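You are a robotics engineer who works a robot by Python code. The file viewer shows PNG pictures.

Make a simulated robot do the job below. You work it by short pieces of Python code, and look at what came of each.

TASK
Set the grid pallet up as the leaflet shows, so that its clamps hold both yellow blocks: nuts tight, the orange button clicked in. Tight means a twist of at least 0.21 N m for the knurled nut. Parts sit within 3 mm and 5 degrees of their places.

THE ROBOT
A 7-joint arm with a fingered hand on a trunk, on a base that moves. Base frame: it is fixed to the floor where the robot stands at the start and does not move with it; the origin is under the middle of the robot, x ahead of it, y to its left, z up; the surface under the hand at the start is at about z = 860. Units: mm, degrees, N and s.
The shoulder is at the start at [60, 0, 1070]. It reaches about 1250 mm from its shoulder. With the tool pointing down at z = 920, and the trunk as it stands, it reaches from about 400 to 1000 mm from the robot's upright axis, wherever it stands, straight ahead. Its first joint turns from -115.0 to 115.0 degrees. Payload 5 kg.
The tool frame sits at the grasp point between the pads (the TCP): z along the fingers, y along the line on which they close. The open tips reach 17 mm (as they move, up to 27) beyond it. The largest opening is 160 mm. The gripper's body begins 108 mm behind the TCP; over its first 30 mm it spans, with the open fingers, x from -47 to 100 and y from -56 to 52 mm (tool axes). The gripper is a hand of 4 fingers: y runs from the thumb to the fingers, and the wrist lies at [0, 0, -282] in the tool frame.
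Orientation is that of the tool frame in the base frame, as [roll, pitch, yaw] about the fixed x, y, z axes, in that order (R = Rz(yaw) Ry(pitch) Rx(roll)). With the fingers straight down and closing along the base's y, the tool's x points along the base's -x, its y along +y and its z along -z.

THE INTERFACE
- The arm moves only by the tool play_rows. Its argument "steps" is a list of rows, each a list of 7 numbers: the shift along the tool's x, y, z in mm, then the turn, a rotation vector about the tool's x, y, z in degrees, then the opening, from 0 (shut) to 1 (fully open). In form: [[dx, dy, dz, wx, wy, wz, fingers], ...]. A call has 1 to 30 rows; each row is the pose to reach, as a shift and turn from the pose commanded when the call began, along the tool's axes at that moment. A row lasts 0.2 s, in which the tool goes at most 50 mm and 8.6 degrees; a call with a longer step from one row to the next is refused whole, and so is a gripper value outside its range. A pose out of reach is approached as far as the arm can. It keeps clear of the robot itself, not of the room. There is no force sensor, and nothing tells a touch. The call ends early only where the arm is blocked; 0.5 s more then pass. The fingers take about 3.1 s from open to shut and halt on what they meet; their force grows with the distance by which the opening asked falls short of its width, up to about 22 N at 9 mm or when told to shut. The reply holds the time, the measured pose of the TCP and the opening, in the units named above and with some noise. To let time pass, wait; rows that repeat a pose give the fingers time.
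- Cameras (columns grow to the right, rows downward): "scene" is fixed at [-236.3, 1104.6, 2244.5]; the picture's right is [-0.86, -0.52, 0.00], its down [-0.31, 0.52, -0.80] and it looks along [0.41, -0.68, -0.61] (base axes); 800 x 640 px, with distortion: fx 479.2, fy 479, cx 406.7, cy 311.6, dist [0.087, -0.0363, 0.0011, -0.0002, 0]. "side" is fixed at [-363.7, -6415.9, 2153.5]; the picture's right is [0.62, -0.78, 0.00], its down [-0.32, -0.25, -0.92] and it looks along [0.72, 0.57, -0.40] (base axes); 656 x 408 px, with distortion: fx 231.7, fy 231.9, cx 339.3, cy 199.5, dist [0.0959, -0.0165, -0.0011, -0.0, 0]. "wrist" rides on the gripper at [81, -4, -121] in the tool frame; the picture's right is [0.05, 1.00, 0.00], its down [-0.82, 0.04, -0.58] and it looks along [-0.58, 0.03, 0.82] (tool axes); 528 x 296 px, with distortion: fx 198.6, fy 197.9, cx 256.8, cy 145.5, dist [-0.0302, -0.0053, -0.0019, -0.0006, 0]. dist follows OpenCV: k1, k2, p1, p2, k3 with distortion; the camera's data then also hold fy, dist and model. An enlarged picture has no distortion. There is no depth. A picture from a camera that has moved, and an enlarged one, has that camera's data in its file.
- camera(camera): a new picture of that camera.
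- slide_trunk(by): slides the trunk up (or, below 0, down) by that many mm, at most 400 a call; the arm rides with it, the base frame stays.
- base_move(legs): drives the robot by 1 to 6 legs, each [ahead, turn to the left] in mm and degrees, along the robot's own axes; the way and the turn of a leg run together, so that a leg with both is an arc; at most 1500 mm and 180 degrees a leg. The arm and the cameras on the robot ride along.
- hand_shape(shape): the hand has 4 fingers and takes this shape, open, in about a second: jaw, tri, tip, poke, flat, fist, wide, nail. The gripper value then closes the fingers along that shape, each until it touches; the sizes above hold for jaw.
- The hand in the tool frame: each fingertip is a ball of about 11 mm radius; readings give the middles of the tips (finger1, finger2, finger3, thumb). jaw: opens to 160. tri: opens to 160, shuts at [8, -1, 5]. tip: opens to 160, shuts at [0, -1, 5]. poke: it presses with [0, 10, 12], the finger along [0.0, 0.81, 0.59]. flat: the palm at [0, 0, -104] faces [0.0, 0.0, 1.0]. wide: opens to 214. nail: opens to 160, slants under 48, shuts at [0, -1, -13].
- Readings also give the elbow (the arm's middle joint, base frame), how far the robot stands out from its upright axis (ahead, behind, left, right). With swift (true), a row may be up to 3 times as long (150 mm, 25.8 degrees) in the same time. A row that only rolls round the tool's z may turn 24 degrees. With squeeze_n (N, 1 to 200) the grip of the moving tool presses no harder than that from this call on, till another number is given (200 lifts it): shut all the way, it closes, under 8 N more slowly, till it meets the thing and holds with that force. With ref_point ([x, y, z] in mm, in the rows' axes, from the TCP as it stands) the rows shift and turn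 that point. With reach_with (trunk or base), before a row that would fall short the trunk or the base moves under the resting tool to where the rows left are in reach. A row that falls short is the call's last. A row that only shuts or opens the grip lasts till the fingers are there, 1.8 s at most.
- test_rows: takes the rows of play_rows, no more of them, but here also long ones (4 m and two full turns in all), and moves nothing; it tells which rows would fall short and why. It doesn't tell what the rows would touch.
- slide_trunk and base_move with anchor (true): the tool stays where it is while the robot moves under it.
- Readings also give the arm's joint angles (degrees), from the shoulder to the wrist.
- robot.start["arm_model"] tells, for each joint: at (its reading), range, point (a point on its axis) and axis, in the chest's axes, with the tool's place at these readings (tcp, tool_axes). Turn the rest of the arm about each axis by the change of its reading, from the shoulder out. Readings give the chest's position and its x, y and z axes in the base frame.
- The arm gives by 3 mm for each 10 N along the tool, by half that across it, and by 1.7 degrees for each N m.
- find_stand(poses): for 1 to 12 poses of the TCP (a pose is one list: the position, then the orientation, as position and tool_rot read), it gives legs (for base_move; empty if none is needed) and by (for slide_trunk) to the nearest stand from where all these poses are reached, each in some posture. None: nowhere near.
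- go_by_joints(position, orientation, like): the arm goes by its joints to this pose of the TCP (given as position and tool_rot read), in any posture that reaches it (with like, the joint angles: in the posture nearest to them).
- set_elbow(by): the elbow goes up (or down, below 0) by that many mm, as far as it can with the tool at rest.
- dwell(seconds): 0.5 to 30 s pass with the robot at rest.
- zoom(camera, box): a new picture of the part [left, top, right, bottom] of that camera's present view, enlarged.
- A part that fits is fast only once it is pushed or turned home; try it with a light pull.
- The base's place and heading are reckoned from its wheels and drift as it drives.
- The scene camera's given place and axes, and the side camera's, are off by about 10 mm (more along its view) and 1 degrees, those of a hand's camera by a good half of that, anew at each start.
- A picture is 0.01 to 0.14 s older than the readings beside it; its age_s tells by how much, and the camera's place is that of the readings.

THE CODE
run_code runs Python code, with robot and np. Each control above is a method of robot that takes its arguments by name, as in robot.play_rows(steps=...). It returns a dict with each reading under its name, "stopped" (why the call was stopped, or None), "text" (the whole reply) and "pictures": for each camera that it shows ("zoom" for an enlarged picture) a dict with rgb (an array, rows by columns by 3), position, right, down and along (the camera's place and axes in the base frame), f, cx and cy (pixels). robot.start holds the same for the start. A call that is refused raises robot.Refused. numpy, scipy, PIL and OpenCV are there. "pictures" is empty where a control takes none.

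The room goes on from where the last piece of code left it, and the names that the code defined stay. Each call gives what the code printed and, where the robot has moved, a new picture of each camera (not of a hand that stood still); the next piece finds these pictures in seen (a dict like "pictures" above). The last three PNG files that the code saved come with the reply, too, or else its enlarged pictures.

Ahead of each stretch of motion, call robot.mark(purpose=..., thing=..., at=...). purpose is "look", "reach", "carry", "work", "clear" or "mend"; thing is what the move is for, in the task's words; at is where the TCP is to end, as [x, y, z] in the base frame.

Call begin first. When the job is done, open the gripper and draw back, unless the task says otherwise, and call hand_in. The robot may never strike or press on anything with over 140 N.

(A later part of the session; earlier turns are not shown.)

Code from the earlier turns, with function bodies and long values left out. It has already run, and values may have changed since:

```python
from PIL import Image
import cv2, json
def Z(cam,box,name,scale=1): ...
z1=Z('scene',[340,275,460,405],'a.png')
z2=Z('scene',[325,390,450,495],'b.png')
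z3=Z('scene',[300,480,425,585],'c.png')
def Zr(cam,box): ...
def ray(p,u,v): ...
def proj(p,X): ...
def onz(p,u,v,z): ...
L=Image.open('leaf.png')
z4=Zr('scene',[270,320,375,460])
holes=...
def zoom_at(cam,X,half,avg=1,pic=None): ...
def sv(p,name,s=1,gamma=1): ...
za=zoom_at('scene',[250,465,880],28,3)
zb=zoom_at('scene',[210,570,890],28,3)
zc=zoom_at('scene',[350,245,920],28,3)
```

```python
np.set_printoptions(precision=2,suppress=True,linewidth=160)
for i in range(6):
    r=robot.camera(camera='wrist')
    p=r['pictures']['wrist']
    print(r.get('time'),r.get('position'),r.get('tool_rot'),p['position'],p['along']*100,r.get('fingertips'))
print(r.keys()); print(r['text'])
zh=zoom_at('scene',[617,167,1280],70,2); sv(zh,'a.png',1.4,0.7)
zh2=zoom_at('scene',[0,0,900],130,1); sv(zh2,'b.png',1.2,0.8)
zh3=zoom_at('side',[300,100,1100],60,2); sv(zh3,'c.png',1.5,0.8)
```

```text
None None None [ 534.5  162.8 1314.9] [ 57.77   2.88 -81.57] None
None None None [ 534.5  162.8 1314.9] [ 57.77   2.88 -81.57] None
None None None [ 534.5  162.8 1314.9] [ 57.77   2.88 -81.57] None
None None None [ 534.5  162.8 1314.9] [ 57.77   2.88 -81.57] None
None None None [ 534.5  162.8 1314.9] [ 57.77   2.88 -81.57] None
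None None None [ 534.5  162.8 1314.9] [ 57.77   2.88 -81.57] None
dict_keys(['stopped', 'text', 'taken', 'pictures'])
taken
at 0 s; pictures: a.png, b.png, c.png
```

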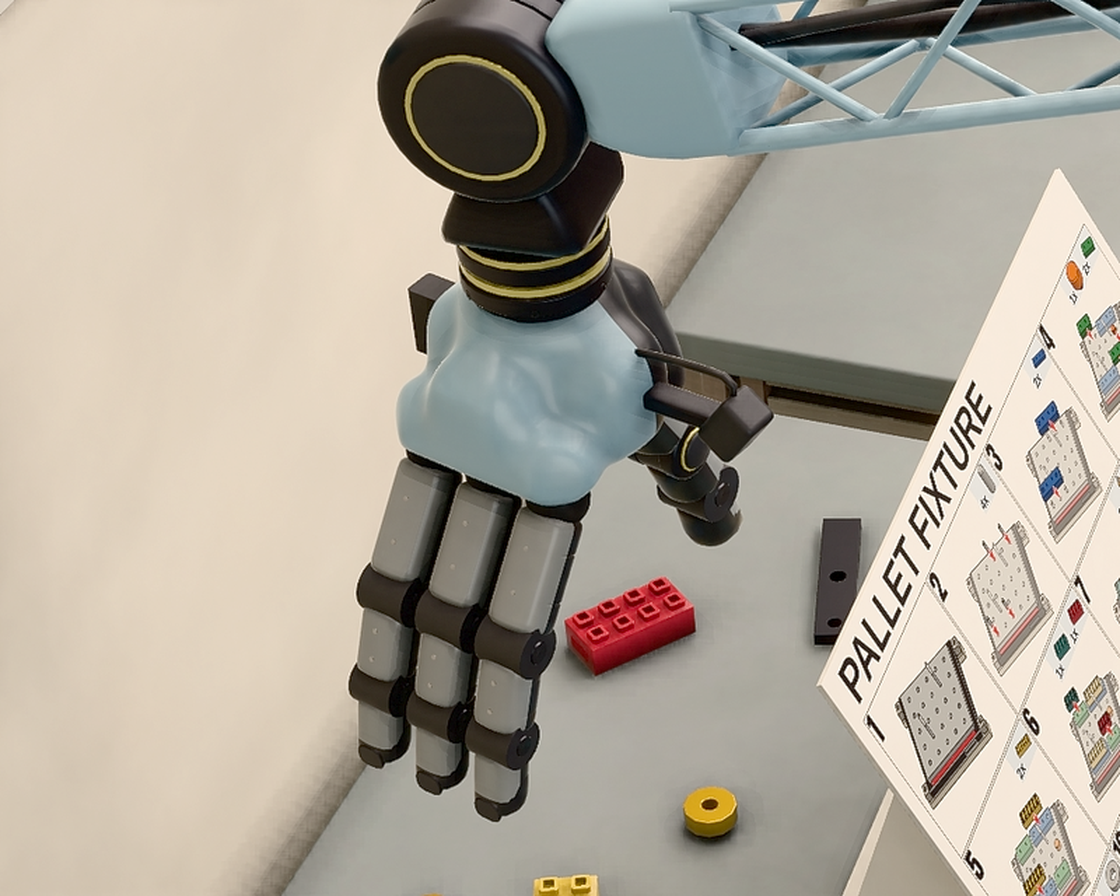

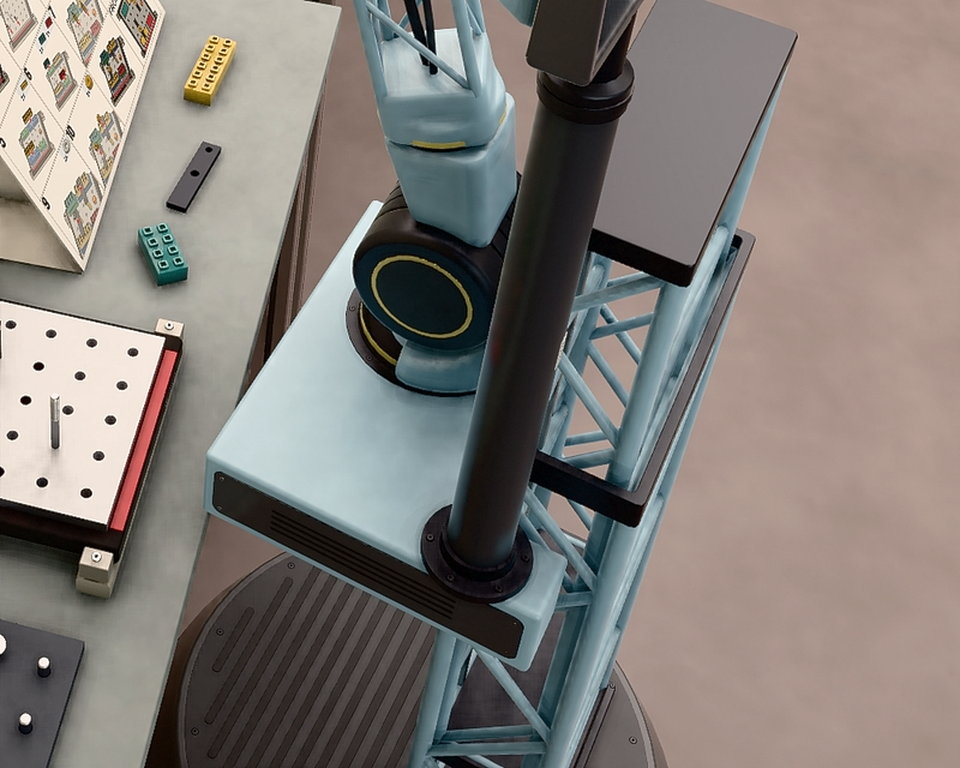

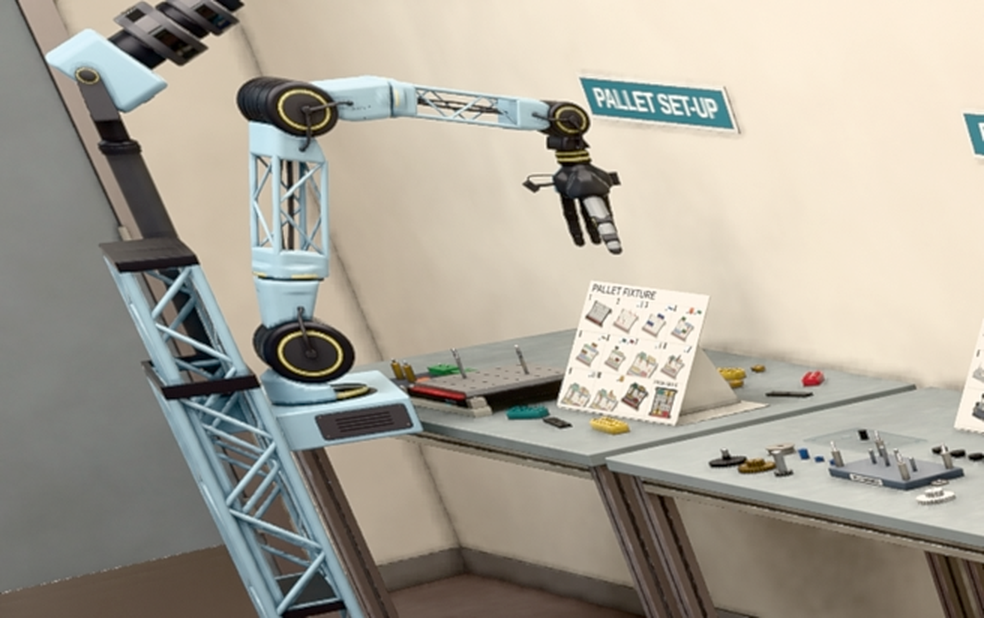

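```python
from scipy.spatial.transform import Rotation as Rot
from scipy.optimize import least_squares
AM=robot.start['arm_model']
def fk(q):
    T=np.eye(4); pts=[]
    for i in range(7):
        a=np.array(AM['axis'][i]);a=a/np.linalg.norm(a);p=np.array(AM['point'][i])
        pts.append((T@np.r_[p,1])[:3])
        R=Rot.from_rotvec(a*np.radians(q[i]-AM['at'][i])).as_matrix()
        M=np.eye(4);M[:3,:3]=R;M[:3,3]=p-R@p
        T=T@M
    M=np.eye(4);M[:3,:3]=np.array(AM['tool_axes']).T;M[:3,3]=AM['tcp']
    return T@M,np.array(pts)
def Rpsi(psi):
    c,s=np.cos(np.radians(psi)),np.sin(np.radians(psi))
    x=np.array([c,s,0]);z=np.array([0,0,-1.]);return np.stack([x,np.cross(z,x),z],1)
def ik(P,psi,chest=(0,0,1070),head=0):
    Rh=Rot.from_euler('z',head,degrees=True).as_matrix()
    Pl=Rh.T@(np.array(P,float)-np.array(chest));Rl=Rh.T@Rpsi(psi)
    az=np.degrees(np.arctan2(Pl[1],Pl[0]-60))
    q0=np.array([-az,30,0,100,0,60,90.5-(psi-head-az)])
    def f(q):
        T,_=fk(q); return np.r_[T[:3,3]-Pl,Rot.from_matrix(T[:3,:3].T@Rl).as_rotvec()*500,q[2]*0.1]
    s=least_squares(f,q0); return s.x,np.abs(s.fun[:6]).max(),fk(s.x)[1]@Rh.T+np.array(chest)
tg={'h04':((299,135,915),105),'h00':((257,291,915),105),'h40':((411,333,915),105),'d4':((169,582,880),105),'d1':((208,438,880),105),'teal':((348,-14,872),105),'red':((845,-127,872),105),'s1':((777,-224,865),105),'y2':((439,-285,872),105),'n1':((797,105,865),105)}
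for ch,hd in [((0,0,1070),0),((-100,-13,1070),15),((-100,-13,1170),15)]:
    print(ch,hd)
    for k,(P,psi) in tg.items():
        q,e,pts=ik(P,psi,ch,hd); print('  ',k,q.round(0),round(e,1),pts[3].round(0))
def eul(R): return Rot.from_matrix(R).as_euler('xyz',degrees=True)
print(robot.find_stand(poses=[list(P)+list(eul(Rpsi(psi))) for P,psi in tg.values()])['text'])
zf=Zr('wrist',[340,70,470,200]); sv(zf,'a.png',2,0.5)
zt=Zr('wrist',[60,100,190,220]); sv(zt,'b.png',2,0.5)
print(proj(zf,np.array(robot.start['position'])+np.array(robot.start['fingertips'])@Rpsi(180).T)*2)
print(proj(zt,np.array(robot.start['position'])+np.array(robot.start['fingertips'])@Rpsi(180).T)*2)
print(onz(z1,221,343,1130),onz(z1,369,25,1130), onz(z1,221,343,1150))
```

```text
(0, 0, 1070) 0
   h04 [-29.  -5.   0. 154.  -0.  31.  14.] 0.0 [  62.    1. 1571.]
   h00 [-56.   3.   0. 145.   0.  32.  41.] 0.0 [ 101.   60. 1566.]
   h40 [-43.  15.   0. 128.   0.  37.  29.] 0.0 [ 186.  120. 1540.]
   d4 [-79.  28.   0. 114.   0.  39.  64.] 0.0 [ 109.  264. 1493.]
   d1 [-71.  17.   0. 132.   0.  31.  56.] 0.0 [ 120.  178. 1534.]
   teal [  3.   4.   0. 154.  -0.  22. -18.] 0.0 [ 137.   -4. 1565.]
   red [  9.  47.   0.  78.  -0.  55. -24.] 0.0 [ 447.  -63. 1382.]
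   s1 [ 17.  43.   0.  87.  -0.  50. -32.] 0.0 [ 413. -110. 1409.]
   y2 [ 37.  19.  -0. 131.  -0.  31. -52.] 0.0 [ 222. -122. 1528.]
   n1 [-8. 42. -0. 88. -0. 50. -7.] 0.0 [ 422.   52. 1413.]
(-100, -13, 1070) 15
   h04 [ -6.   5.   0. 143.  -0.  32.   6.] 0.0 [  37.   33. 1564.]
   h00 [-29.   9.  -0. 137.   0.  34.  29.] 0.0 [  47.   88. 1556.]
   h40 [-21.  22.  -0. 117.  -0.  41.  21.] 0.0 [ 141.  136. 1517.]
   d4 [-55.  30.  -0. 110.   0.  41.  55.] 0.0 [  55.  269. 1483.]
   d1 [-45.  20.   0. 126.   0.  33.  45.] 0.0 [  64.  188. 1523.]
   teal [ 17.  12.  -0. 142.  -0.  26. -17.] 0.0 [ 107.   -4. 1549.]
   red [ 23.  60.   0.  52.  -0.  68. -23.] 0.0 [ 406.  -63. 1285.]
   s1 [ 30.  53.  -0.  66.  -0.  61. -30.] 0.0 [ 369. -111. 1333.]
   y2 [ 46.  26.  -0. 118.  -0.  36. -46.] 0.0 [ 177. -128. 1501.]
   n1 [ 8. 53. -0. 67. -0. 60. -8.] 0.0 [ 378.   54. 1338.]
(-100, -13, 1170) 15
   h04 [ -6.  19.  -0. 146.  -0.  16.   6.] 0.0 [ 145.   75. 1629.]
   h00 [-29.  22.  -0. 139.  -0.  19.  29.] 0.0 [ 119.  158. 1618.]
   h40 [-21.  31.   0. 119.  -0.  30.  21.] 0.0 [ 196.  176. 1575.]
   d4 [-55.  38.   0. 111.   0.  31.  55.] 0.0 [  75.  325. 1535.]
   d1 [-45.  31.   0. 128.   0.  21.  45.] 0.0 [ 105.  258. 1575.]
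   teal [ 17.  26.   0. 143.  -0.  11. -17.] 0.0 [ 218.   -9. 1598.]
   red [ 23.  65.  -0.  53.  -0.  61. -23.] 0.0 [ 425.  -66. 1338.]
   s1 [ 30.  60.   0.  67.  -0.  54. -30.] 0.0 [ 394. -118. 1385.]
   y2 [ 46.  35.   0. 119.  -0.  25. -46.] 0.0 [ 236. -164. 1552.]
   n1 [ 8. 59. -0. 68. -0. 53. -8.] 0.0 [ 405.   57. 1389.]
legs: [[0.0, -45.0], [106.1, 0.0], [0.0, 45.0]]
by: -200.0
[[ 432.63  174.7 ]
 [ 364.87  327.43]
 [ 301.92  453.34]
 [-671.93  290.92]]
[[1795.43   37.95]
 [1721.13  205.45]
 [1652.1   343.52]
 [ 584.18  165.41]]
[ 547.93   94.56 1130.  ] [ 675.97 -305.72 1130.  ] [ 533.86  112.69 1150.  ]
at 0 s; pictures: scene, wrist, side, a.png, b.png
```

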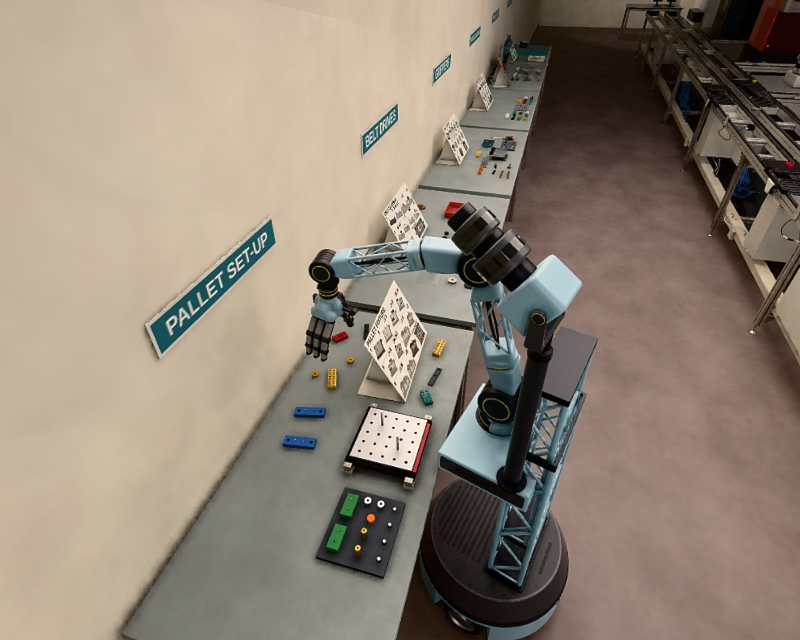

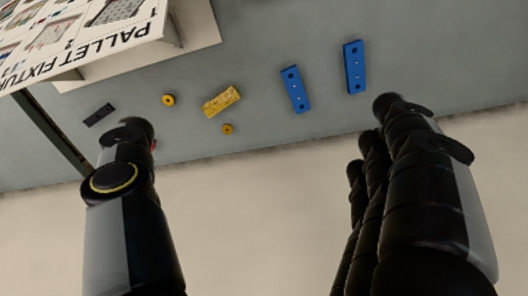

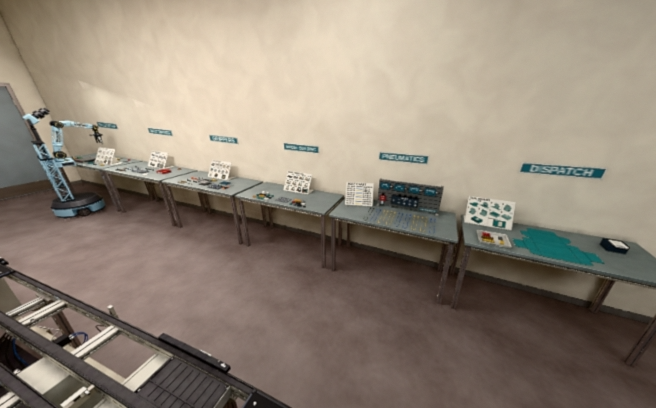

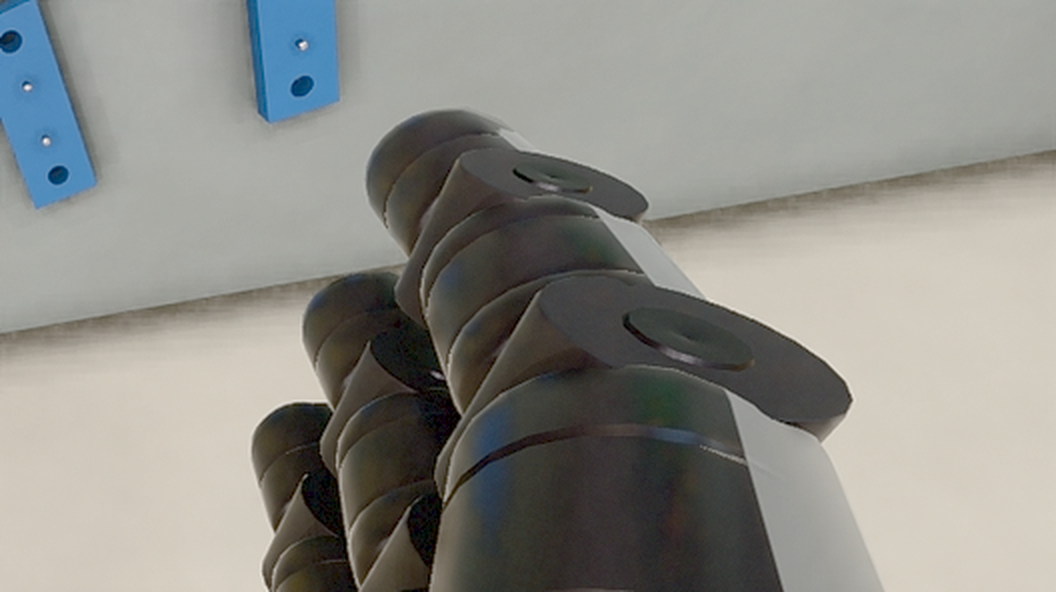

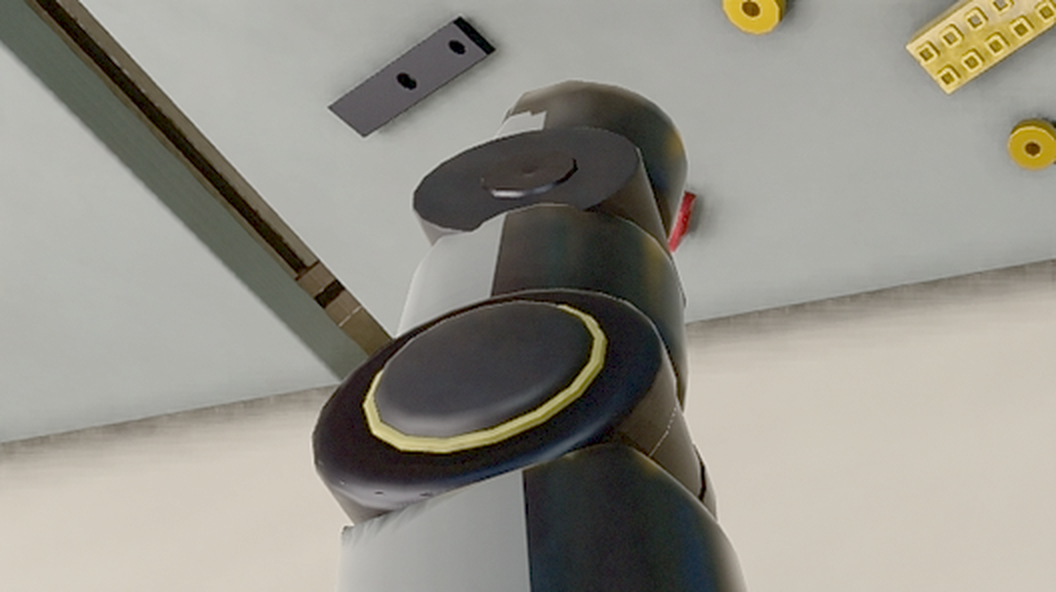

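```python
zh=zoom_at('scene',[617,257,1190],24,4); sv(zh,'a.png',1.2,0.5)
zh2=zoom_at('scene',[617,75,1200],20,4); sv(zh2,'b.png',1.0,0.5)
zd=zoom_at('scene',[200,462,880],14,5); sv(zd,'c.png',1.2,0.6)
print(zd['f'],zd['cx'],zd['cy'])
print(proj(zd,[[208.1,438.3,890],[208.1,438.3,880],[218.1,438.3,890]])*1.2)
```

```text
7655.8 630.9 -2933.9
[[522.95 207.37]
 [523.92 241.82]
 [469.76 177.26]]
at 0 s; pictures: a.png, b.png, c.png
```

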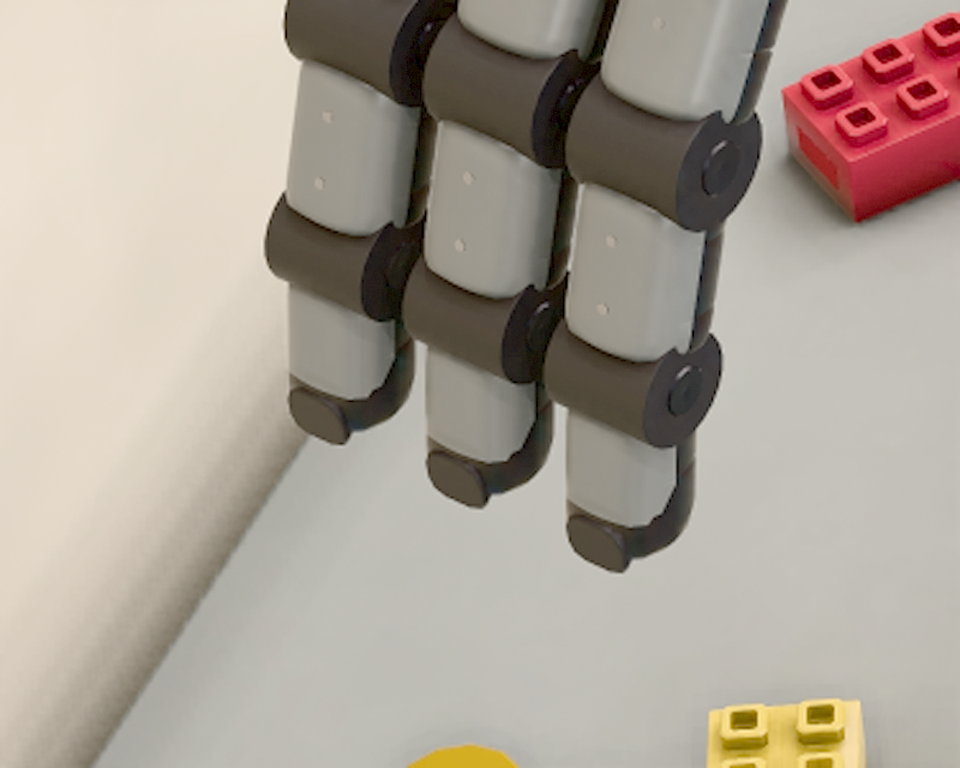

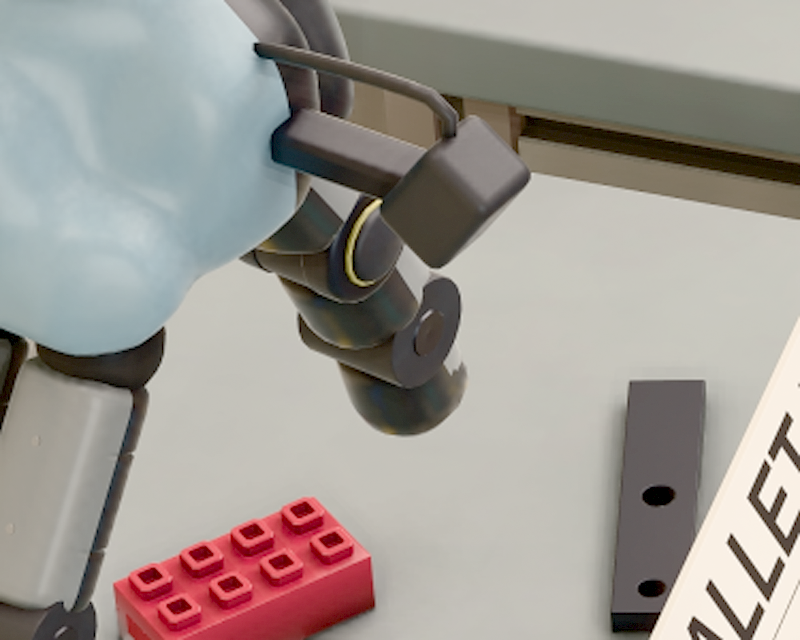

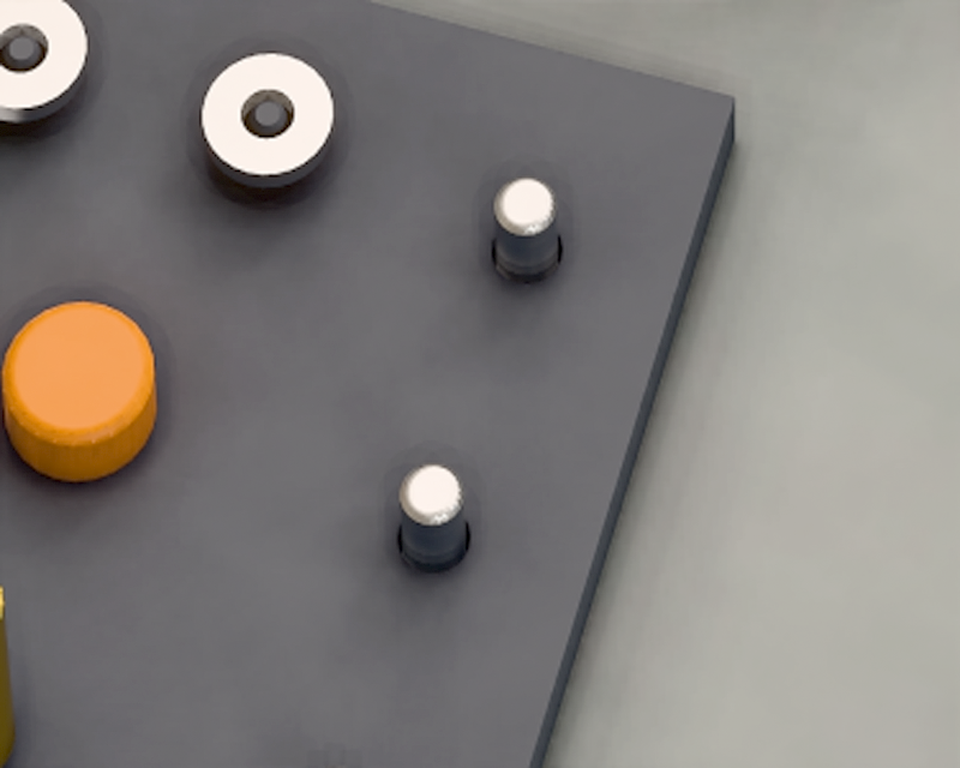

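```python
LOG=[]
def show(r):
    print('t',r['time'],'pos',r['position'],'rot',r['tool_rot'],'open',r['opening'],'stopped',r['stopped'])
    print('  tips',r['fingertips'],'q',r['joint angles'])
robot.mark(purpose='reach',thing='first dowel',at=[208,438,888])
r=robot.base_move(legs=[[-120,0]]); show(r); print(r['text'])
r=robot.hand_shape(shape='tip'); show(r); last=r
p=robot.camera(camera='wrist')['pictures']['wrist']; print({k:v for k,v in p.items() if k!='rgb'})
```

```text
t 1.4 pos [494.0, 168.5, 1193.0] rot [179.9, 0.1, -179.9] open 160.1 stopped None
  tips [[30.0, 90.0, 7.2], [0.2, 90.8, 7.3], [-30.4, 89.9, 7.0], [0.5, -92.2, 4.4]] q [-1.5, 9.8, 17.4, 95.8, -3.1, 74.8, -70.5]
time: 1.4
position: [494.0, 168.5, 1193.0]
tool_rot: [179.9, 0.1, -179.9]
opening: 160.1
shape: jaw
fingertips: [[30.0, 90.0, 7.2], [0.2, 90.8, 7.3], [-30.4, 89.9, 7.0], [0.5, -92.2, 4.4]]
joint angles: [-1.5, 9.8, 17.4, 95.8, -3.1, 74.8, -70.5]
elbow: [62.8, 15.3, 1552.8]
trunk travel left (down, up): [-425.0, 565.0]
robot x, y, heading: [-123.0, -2.8, -0.0]
stands out: [671.0, 310.0, 350.0, 350.0]
chest position: [-121.3, 0.6, 1070.2]
chest axes: [[1.0, 0.0017, 0.0004], [-0.0017, 1.0, -0.0001], [-0.0004, 0.0001, 1.0]]
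t 2.3 pos [496.6, 168.9, 1193.2] rot [179.9, 0.0, -179.9] open 160.1 stopped None
  tips [[29.6, 122.5, -14.5], [0.2, 90.8, 7.3], [-29.6, 122.3, -14.6], [0.2, -93.0, 4.5]] q [-1.5, 9.9, 17.4, 95.8, -3.1, 74.8, -70.5]
{'position': array([ 412.9,  164.8, 1314. ]), 'right': array([-0.05,  1.  ,  0.  ]), 'down': array([0.81, 0.04, 0.58]), 'along': array([ 0.58,  0.03, -0.82]), 'f': 198.6, 'cx': 256.8, 'cy': 145.5, 'fy': 197.9, 'dist': array([-0.03, -0.01, -0.  , -0.  ,  0.  ]), 'model': 'radial', 'age_s': 0.117}
at 2 s; pictures: scene, wrist, side
```

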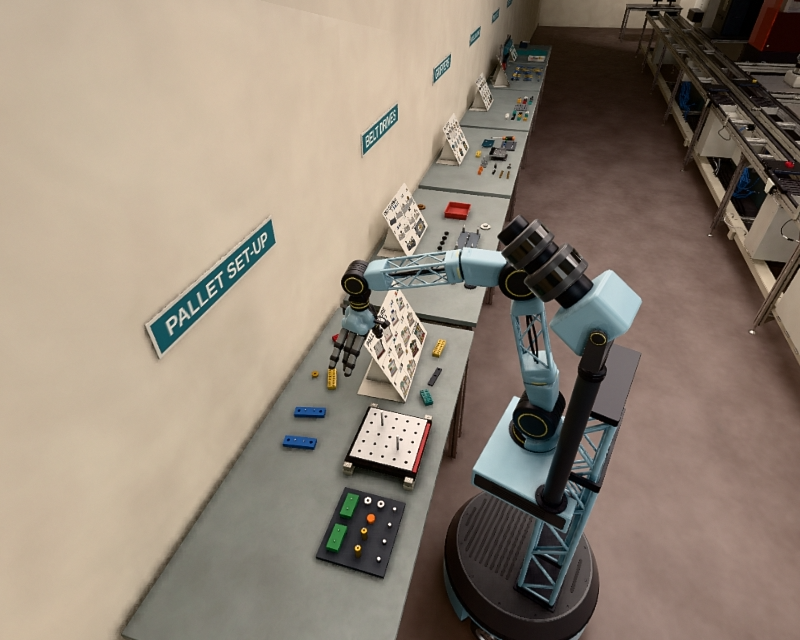

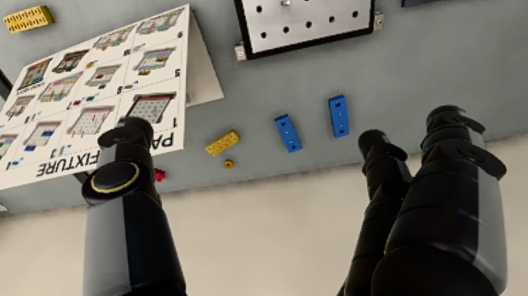

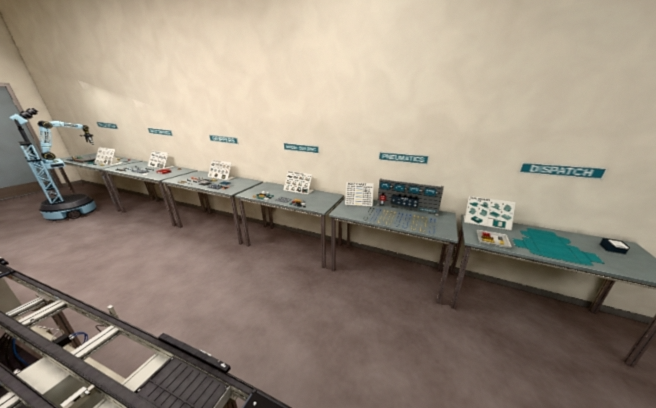

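```python
import time
def undist_box(p0,X,half):
    c=proj(p0,X)[0]; H_,W_=p0['rgb'].shape[:2]; asp=H_/W_
    l=c[0]-half;t=c[1]-half*asp
    l=min(max(l,0),W_-2*half); t=min(max(t,0),H_-2*half*asp)
    return [int(round(l)),int(round(t)),int(round(l+2*half)),int(round(t+2*half*asp))]
def mosaic(cam,box,k=3,avg=1):
    """undistorted picture of box (base px) at k times the resolution, stitched from zooms"""
    p0=robot.camera(camera=cam)['pictures'][cam]; H_,W_=p0['rgb'].shape[:2]
    tw,th=W_/k,H_/k
    l,t,r_,b=box
    nx=max(1,int(np.ceil((r_-l-tw)/(tw*0.9)))+1); ny=max(1,int(np.ceil((b-t-th)/(th*0.9)))+1)
    xs=np.linspace(l,r_-tw,nx) if nx>1 else [(l+r_-tw)/2]; ys=np.linspace(t,b-th,ny) if ny>1 else [(t+b-th)/2]
    W,H=int((r_-l)*k),int((b-t)*k)
    out=dict(position=p0['position'],right=p0['right'],down=p0['down'],along=p0['along'],f=p0['f']*k,cx=(p0['cx']-l)*k,cy=(p0['cy']-t)*k)
    acc=np.zeros((H,W,3),np.float32);wt=np.zeros((H,W,1),np.float32)
    for x in xs:
        for y in ys:
            x0=min(max(x,0),W_-tw);y0=min(max(y,0),H_-th)
            for a in range(avg):
                p=Zr(cam,[int(round(x0)),int(round(y0)),int(round(x0+tw)),int(round(y0+th))])
                s=out['f']/p['f']
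                M=np.array([[s,0,out['cx']-s*p['cx']],[0,s,out['cy']-s*p['cy']]])
                m=np.zeros((H_,W_),np.float32);m[2:-2,2:-2]=1
                w=cv2.warpAffine(m,M,(W,H),flags=cv2.INTER_LINEAR)[...,None]
                acc+=cv2.warpAffine(p['rgb'].astype(np.float32),M,(W,H),flags=cv2.INTER_CUBIC,borderMode=cv2.BORDER_REPLICATE)*w;wt+=w
    out['rgb']=np.clip(acc/np.maximum(wt,1e-6),0,255).astype(np.uint8)
    return out
t0=time.time()
m1=mosaic('wrist',[200,0,460,180],4); sv(m1,'a.png'); print(time.time()-t0)
m2=mosaic('wrist',[0,0,200,190],6); sv(m2['rgb'][::-1,::-1].copy(),'b.png'); print(time.time()-t0)
```

```text
14.252237796783447
35.28297257423401
at 2 s; pictures: a.png, b.png
```

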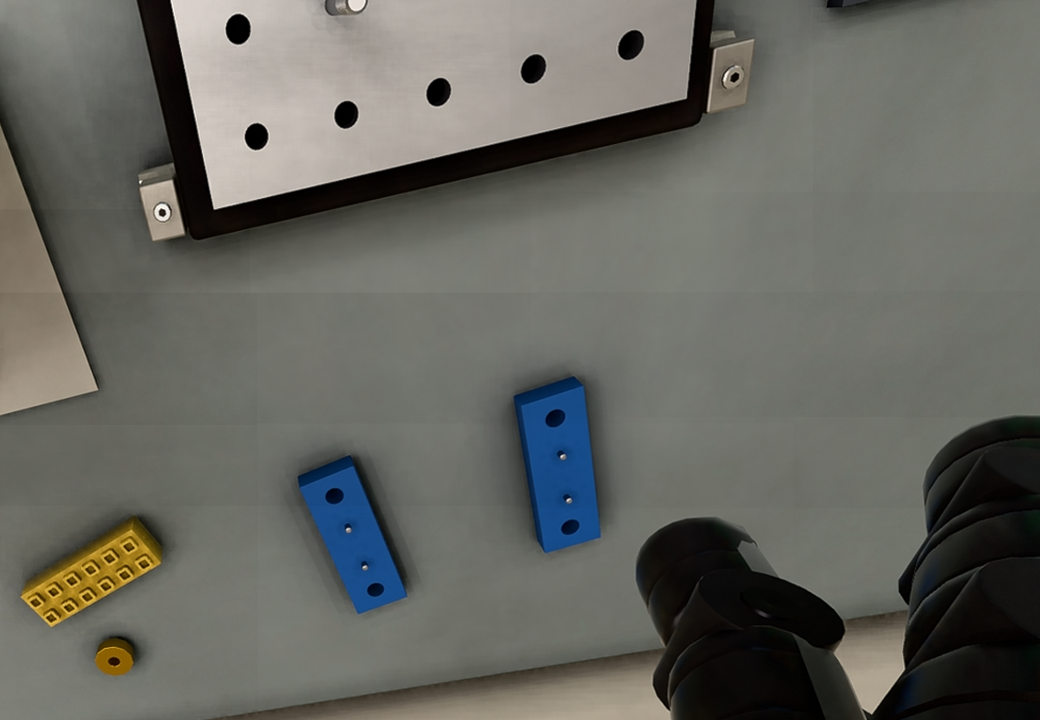

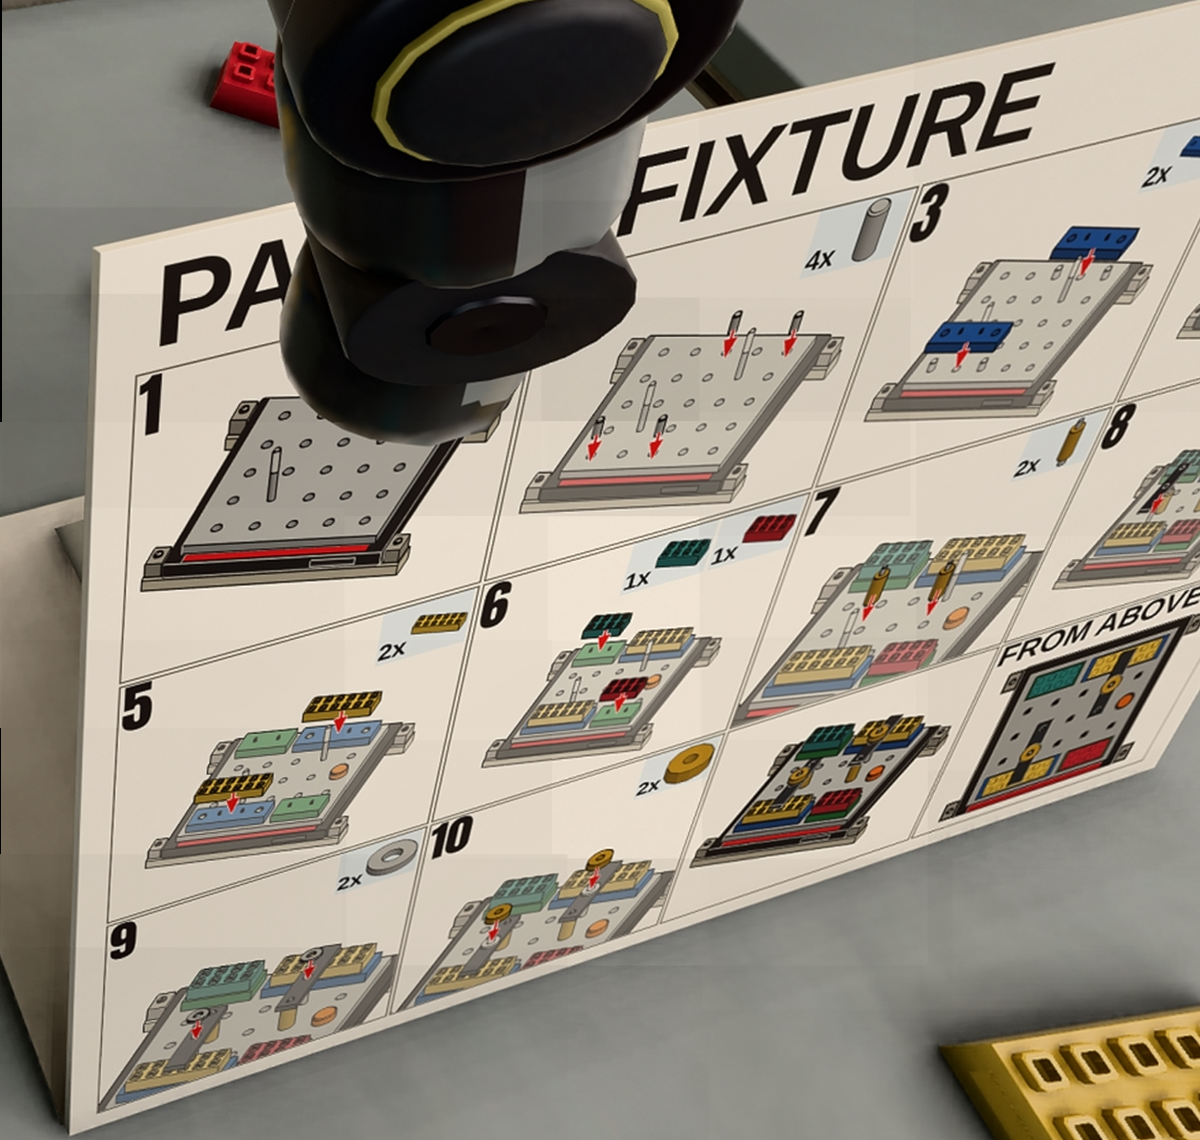

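```python
def tri(rays):
    A=np.zeros((3,3));b=np.zeros(3)
    for o,d in rays:
        M=np.eye(3)-np.outer(d,d);A+=M;b+=M@o
    X=np.linalg.solve(A,b)
    return X,[round(float(np.linalg.norm(np.cross(X-o,d))),2) for o,d in rays]
h1={(4,4):(256.5,136),(4,3):(346.5,114.5),(4,2):(439,92),(4,1):(533.5,69),(4,0):(631,45),(3,4):(238,29)}
for z in (895,900,905):
    P=np.array([onz(m1,*h1[(4,c)],z) for c in range(5)]); print(z,P[0],P[4],np.linalg.norm(P[0]-P[4]))
for k in h1: print(k,tri([(m1['position'],ray(m1,*h1[k])),(z2['position'],ray(z2,*holes[k]))]))

class S: pass
C=S(); C.P=np.array([495.0,168.0,1193.8]); C.R=Rpsi(180.1); C.psi=180.1; C.op=1.0; C.tilt=np.zeros(3)
def Rof(psi,tilt=(0,0,0)): return Rpsi(psi)@Rot.from_rotvec(np.radians(tilt)).as_matrix()
def send(poses,ops,test=False,**kw):
    """poses: list of (P,psi,tilt)"""
    rows=[]
    for (P,psi,tilt),o in zip(poses,ops):
        R=Rof(psi,tilt); d=C.R.T@(np.array(P,float)-C.P)
        w=Rot.from_matrix(C.R.T@R).as_rotvec(degrees=True)
        n=np.linalg.norm(w)
        if abs(psi-C.psi)>170 and n>1e-6 and np.sign(w[2])!=np.sign(-(psi-C.psi)): w=w*(n-360)/n
        rows.append([round(float(x),3) for x in np.r_[d,w]]+[round(float(np.clip(o,0,1)),4)])
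    if test: return robot.test_rows(steps=rows)
    r=robot.play_rows(steps=rows,**kw)
    P,psi,tilt=poses[-1]; C.P=np.array(P,float);C.psi=psi;C.tilt=np.array(tilt,float);C.R=Rof(psi,tilt);C.op=ops[-1]
    global last; last=r; LOG.append((C.P.copy(),C.psi,C.tilt.copy(),r))
    show(r); print('  cmd',C.P,round(C.psi,2),C.tilt)
    if r['stopped']: print(r['text'])
    return r
def plan(wps,v=42,w=8.0,rad=35,acc=14,vend=None):
    """wps: list of dict(P,psi,tilt,op,v). Rounded corners, eased speed. v: mm per row"""
    K=[np.r_[C.P,C.psi,C.tilt]];O=[C.op];V=[]
    for q in wps:
        K.append(np.r_[q.get('P',K[-1][:3]),q.get('psi',K[-1][3]),q.get('tilt',K[-1][4:7])].astype(float));O.append(q.get('op',O[-1]));V.append(q.get('v',v))
    K=np.array(K)
    ln=lambda d:max(np.linalg.norm(d[:3]),np.linalg.norm(d[3:])*v/w,1e-6)
    pts=[K[0]];seg=[0]
    for i in range(1,len(K)):
        a=pts[-1]
        if i<len(K)-1:
            r_=wps[i-1].get('rad',rad); l1=ln(K[i]-K[i-1]);l2=ln(K[i+1]-K[i])
            A=K[i]+(K[i-1]-K[i])*min(r_/l1,0.5);B=K[i]+(K[i+1]-K[i])*min(r_/l2,0.5)
        else: A=K[i]
        n=max(2,int(ln(A-a)/0.25))
        for t in np.linspace(0,1,n+1)[1:]: pts.append(a+(A-a)*t);seg.append(i-1)
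        if i<len(K)-1:
            for t in np.linspace(0,1,101)[1:]: pts.append((1-t)**2*A+2*t*(1-t)*K[i]+t*t*B);seg.append(i-1 if t<0.5 else i)
    pts=np.array(pts);ds=np.array([ln(d) for d in np.diff(pts,axis=0)]);s=np.r_[0,np.cumsum(ds)]
    vm=np.array([V[j] for j in seg],float);vm[0]=min(vm[0],3);vm[-1]=min(vm[-1],vend or 2)
    for i in range(1,len(vm)): vm[i]=min(vm[i],np.sqrt(vm[i-1]**2+2*acc*ds[i-1]))
    for i in range(len(vm)-2,-1,-1): vm[i]=min(vm[i],np.sqrt(vm[i+1]**2+2*acc*ds[i]))
    t=np.r_[0,np.cumsum(ds/((vm[1:]+vm[:-1])/2))];n=max(1,int(np.ceil(t[-1]-1e-6)))
    ts=np.linspace(0,t[-1],n+1)[1:]
    out=np.stack([np.interp(ts,t,pts[:,j]) for j in range(7)],1)
    sg=[seg[min(len(seg)-1,np.searchsorted(t,x))] for x in ts]
    return [(o[:3],o[3],o[4:7]) for o in out],[O[j+1] for j in sg]
def go(*wps,test=False,kw={},**k):
    poses,ops=plan(list(wps),**k)
    if test:
        for i in range(0,len(poses),30): print(len(poses),send(poses[i:i+30],ops[i:i+30],test=True)['text'])
        return
    for i in range(0,len(poses),30):
        r=send(poses[i:i+30],ops[i:i+30],**kw)
        if r['stopped']: break
    return r
W_=lambda P=None,**k: dict(k,**({} if P is None else {'P':P}))
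go(W_([330,360,1060],psi=140,op=0.2),test=True)
print(plan([W_([330,360,1060],psi=140,op=0.2)])[0])
```

```text
895 [412.38 341.96 895.  ] [456.12 181.1  895.  ] 166.70161557767966
900 [412.39 339.85 900.  ] [455.6  180.91 900.  ] 164.71233615551165
905 [412.39 337.73 905.  ] [455.08 180.71 905.  ] 162.72305673334364
(4, 4) (array([453.87, 180.09, 907.92]), [1.04, 1.04])
(4, 3) (array([443.31, 219.15, 908.05]), [1.1, 1.1])
(4, 2) (array([432.46, 258.06, 908.22]), [1.33, 1.33])
(4, 1) (array([422.  , 296.94, 908.1 ]), [1.22, 1.22])
(4, 0) (array([411.23, 335.69, 908.25]), [1.32, 1.32])
(3, 4) (array([415.19, 169.35, 907.28]), [0.93, 0.93])
10 every row is in reach
fingertips at the last pose, as now bent (base frame): [[387.0, 474.0, 1074.0], [388.0, 429.0, 1053.0], [433.0, 435.0, 1074.0], [271.0, 289.0, 1056.0]]
[(array([ 489.74,  174.12, 1189.54]), np.float64(178.82258395870628), array([0., 0., 0.])), (array([ 477.25,  188.65, 1179.41]), np.float64(175.7864108917672), array([0., 0., 0.])), (array([ 457.53,  211.6 , 1163.42]), np.float64(170.99439252882496), array([0., 0., 0.])), (array([ 434.61,  238.27, 1144.83]), np.float64(165.42341627225835), array([0., 0., 0.])), (array([ 411.69,  264.95, 1126.24]), np.float64(159.8524400156917), array([0., 0., 0.])), (array([ 388.76,  291.62, 1107.65]), np.float64(154.28146375912507), array([0., 0., 0.])), (array([ 365.84,  318.29, 1089.06]), np.float64(148.710743215666), array([0., 0., 0.])), (array([ 346.66,  340.62, 1073.51]), np.float64(144.04831288281045), array([0., 0., 0.])), (array([ 334.71,  354.52, 1063.82]), np.float64(141.14477285616024), array([0., 0., 0.])), (array([ 330.,  360., 1060.]), np.float64(140.0), array([0., 0., 0.]))]
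at 2 s; pictures: scene, wrist, side
```

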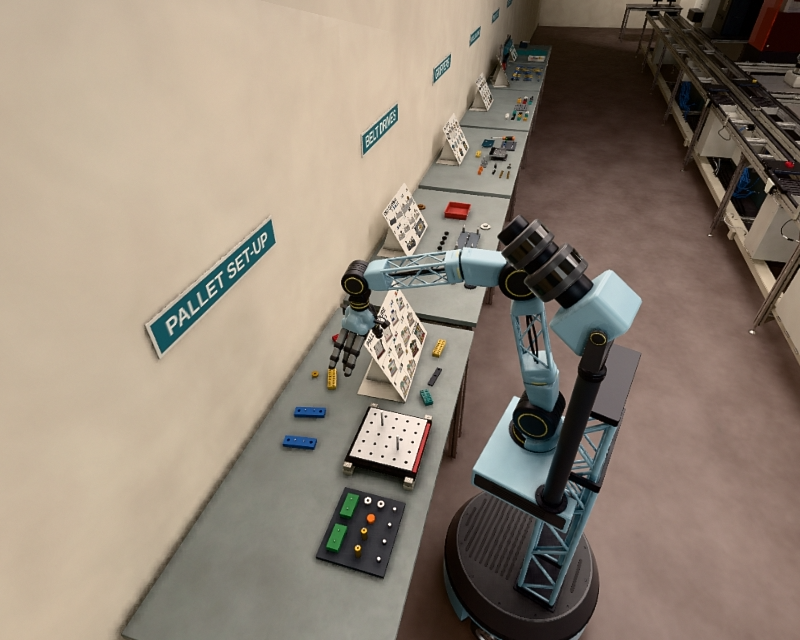

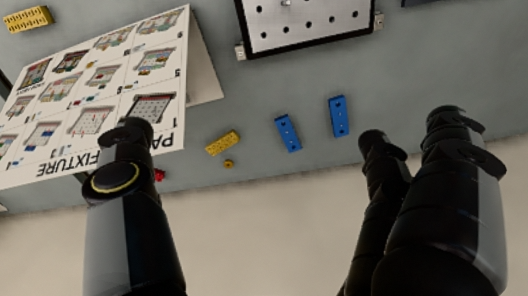

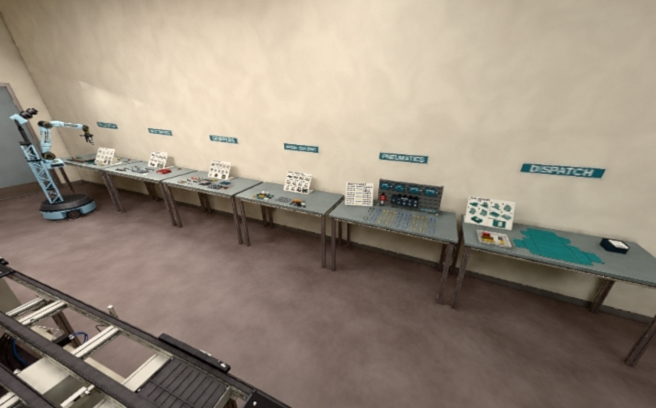

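```python
VIEWS=[]
def addview(name,pic): VIEWS.append(dict(name=name,pic=pic,P=C.P.copy(),psi=C.psi,tilt=C.tilt.copy(),r=last)); return VIEWS[-1]
addview('m1',m1)
robot.mark(purpose='reach',thing='first dowel',at=[208,440,892])
r=go(W_([350,310,1050],psi=145,op=0.16))
m3=mosaic('wrist',[90,0,450,200],3); sv(m3,'a.png'); addview('m3',m3)
print(m3['position'],C.P+C.R@[81,-4,-121])
```

```text
t 4.6 pos [350.7, 309.5, 1049.6] rot [-179.9, -0.1, 145.1] open 46.6 stopped None
  tips [[30.2, 125.1, -15.4], [0.2, 27.5, 6.5], [-29.9, 124.5, -14.8], [0.4, -42.6, 3.8]] q [-16.4, 8.5, 22.1, 116.7, -3.7, 55.7, -14.6]
  cmd [ 350.  310. 1050.] 145.0 [0. 0. 0.]
[ 282.7  352.1 1171.1] [ 281.35  353.18 1171.  ]
at 5 s; pictures: scene, wrist, side, a.png
```

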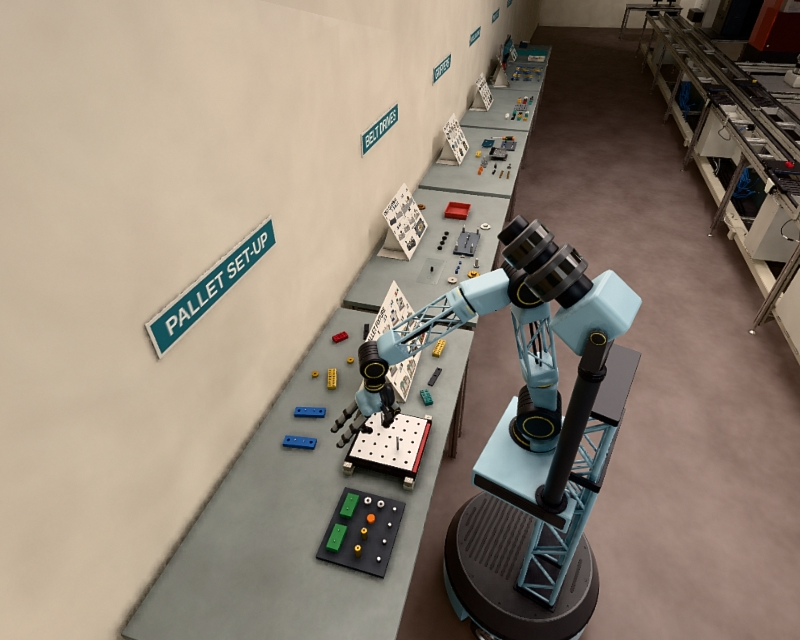

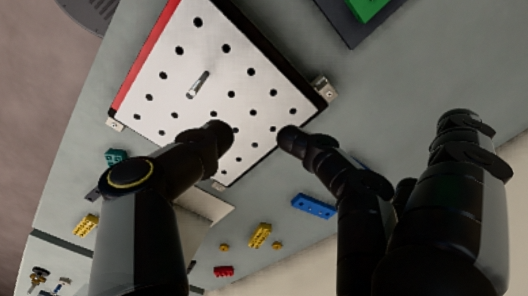

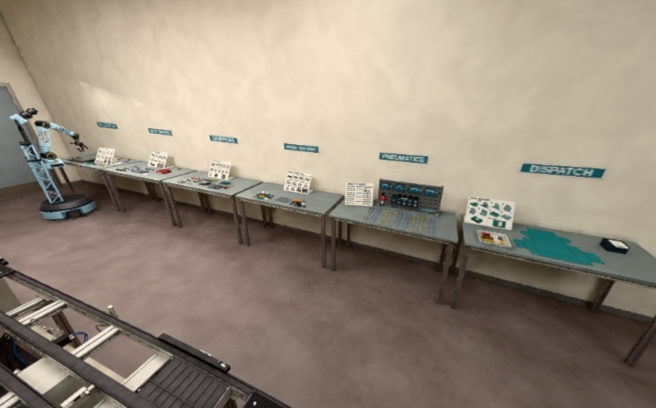

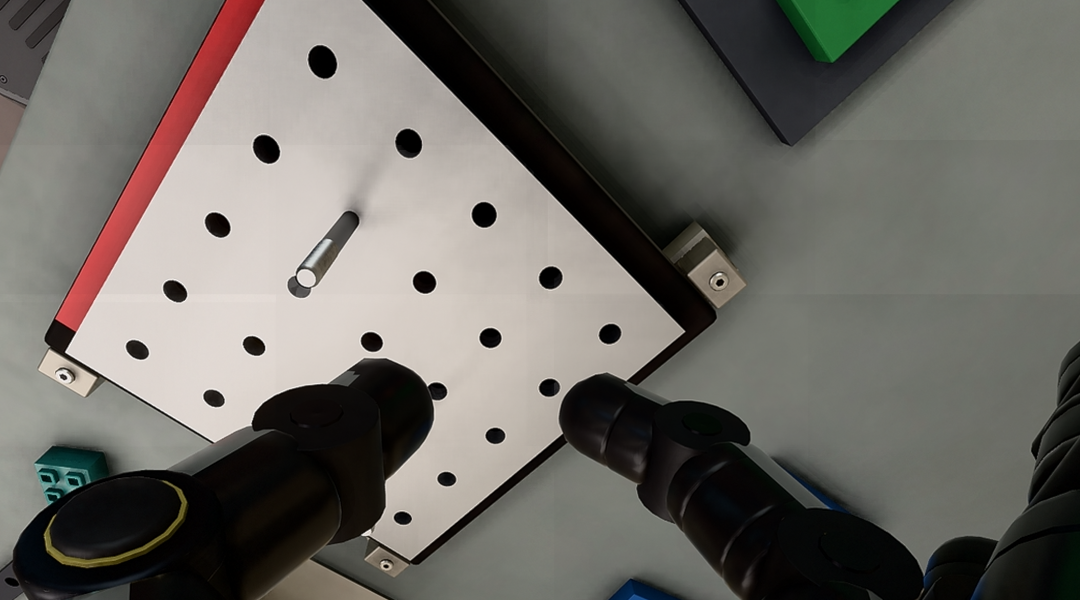

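```python
from scipy import ndimage as ndi
def Tm(R,t): 
    T=np.eye(4);T[:3,:3]=R;T[:3,3]=t;return T
def T6(x): return Tm(Rot.from_rotvec(np.radians(x[3:6])).as_matrix(),x[:3])
def x6(T): return np.r_[T[:3,3],Rot.from_matrix(T[:3,:3]).as_rotvec(degrees=True)]
def camT(p):
    R=np.stack([p['right'],p['down'],p['along']],1);U,_,Vt=np.linalg.svd(R);return Tm(U@Vt,p['position'])
def ap(T,X): return np.array(X,float)@T[:3,:3].T+T[:3,3]
inv=np.linalg.inv
def pj(p,Xc):
    Xc=np.atleast_2d(Xc);return np.stack([p['cx']+p['f']*Xc[:,0]/Xc[:,2],p['cy']+p['f']*Xc[:,1]/Xc[:,2]],1)
# pallet frame: x along rows (away from the red strip), y to the left, origin at the middle hole, z up
def G(r,c,z=0): return np.array([40.*(r-2),-40.*(c-2),z])
def rect(p,Tco,cen,half,res=0.1):
    """plane z=cen[2] of object frame, rectified; columns = +x, rows = +y"""
    hx,hy=(half,half) if np.isscalar(half) else half
    gx=np.arange(-hx,hx+1e-6,res);gy=np.arange(-hy,hy+1e-6,res);xx,yy=np.meshgrid(gx,gy)
    X=np.stack([xx+cen[0],yy+cen[1],np.full_like(xx,cen[2])],-1).reshape(-1,3)
    q=pj(p,ap(Tco,X)).reshape(len(gy),len(gx),2).astype(np.float32)
    return cv2.remap(p['rgb'],q[...,0],q[...,1],cv2.INTER_LINEAR),xx,yy
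def find_hole(p,Tco,cen,half=11,dia=10.5,tol=0.8):
    im,xx,yy=rect(p,Tco,cen,half);g=im.astype(float).mean(2)
    hi=np.percentile(g,75);lo=np.percentile(g,6)
    if hi-lo<40: return None
    m=g<(hi+lo)/2;lab,n=ndi.label(m);best=None
    for i in range(1,n+1):
        b=ndi.binary_fill_holes(lab==i)
        if b[0].any() or b[-1].any() or b[:,0].any() or b[:,-1].any(): continue
        d=2*np.sqrt(b.sum()*0.01/np.pi)
        if abs(d-dia)>tol+0.5: continue
        e=b^ndi.binary_erosion(b);cx,cy=xx[b].mean(),yy[b].mean();rr=np.hypot(xx[e]-cx,yy[e]-cy)
        if rr.std()>0.22: continue
        best=(pj(p,ap(Tco,np.array(cen)+[cx,cy,0]))[0],d,rr.std())
    return best
def pnp(p,T0,X,uv):
    s=least_squares(lambda x:(pj(p,ap(T0@T6(x),X))-uv).ravel(),np.zeros(6),loss='soft_l1',f_scale=0.5)
    return T0@T6(s.x),np.sqrt(np.mean(s.fun**2))
def grid_obs(p,Tco,skip=(),verbose=True):
    for it,half in enumerate((14,9)):
        X=[];uv=[];ds=[];ks=[]
        for r_ in range(5):
            for c in range(5):
                if (r_,c) in ((1,1),(3,3)) or (r_,c) in skip: continue
                h=find_hole(p,Tco,G(r_,c),half)
                if h: X.append(G(r_,c));uv.append(h[0]);ds.append(h[1]);ks.append((r_,c))
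        X=np.array(X);uv=np.array(uv)
        if len(X)>=5: Tco,e=pnp(p,Tco,X,uv)
        else: e=-1
    if verbose: print(len(X),'holes, rms px',round(e,2),'dia',np.round(np.mean(ds),2) if ds else None)
    return X,uv,Tco,ks
TP=Tm(Rot.from_euler('z',15.4,degrees=True).as_matrix(),[355,237,910])
for v in VIEWS:
    p=v['pic'];X,uv,Tco,ks=grid_obs(p,inv(camT(p))@TP);v['X']=X;v['uv']=uv;v['Tco']=Tco
    print(v['name'],x6(camT(p)@Tco))
TPs=Tm(TP[:3,:3],[355.3,234.6,905])
X,uv,TcoS,ks=grid_obs(z2,inv(camT(z2))@TPs);print('scene',x6(camT(z2)@TcoS))
Tnom=inv(Tm(Rpsi(180),[0,0,0]))
for v in VIEWS:
    r=v['r'];Tr=Tm(Rot.from_euler('xyz',r['tool_rot'],degrees=True).as_matrix(),r['position'])
    print(x6(inv(Tr)@camT(v['pic'])),x6(inv(Tm(Rof(v['psi']),v['P']))@camT(v['pic'])))
```

```text
6 holes, rms px 0.02 dia 10.26
m1 [356.33 236.38 907.55   0.24  -3.28  15.26]
18 holes, rms px 0.04 dia 10.21
m3 [357.38 232.74 913.02  -0.29  -0.12  15.21]
23 holes, rms px 0.02 dia 10.27
scene [352.43 238.79 911.51  -0.16  -0.28  15.3 ]
[  83.71   -3.74 -120.81  -28.14  -26.76   83.96] [  82.11   -3.06 -120.2   -28.22  -26.69   83.99]
[  80.36   -4.18 -121.35  -28.13  -26.68   83.99] [  79.28   -4.12 -121.1   -27.99  -26.65   83.89]
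at 5 s; pictures: none, as the robot has not moved
```

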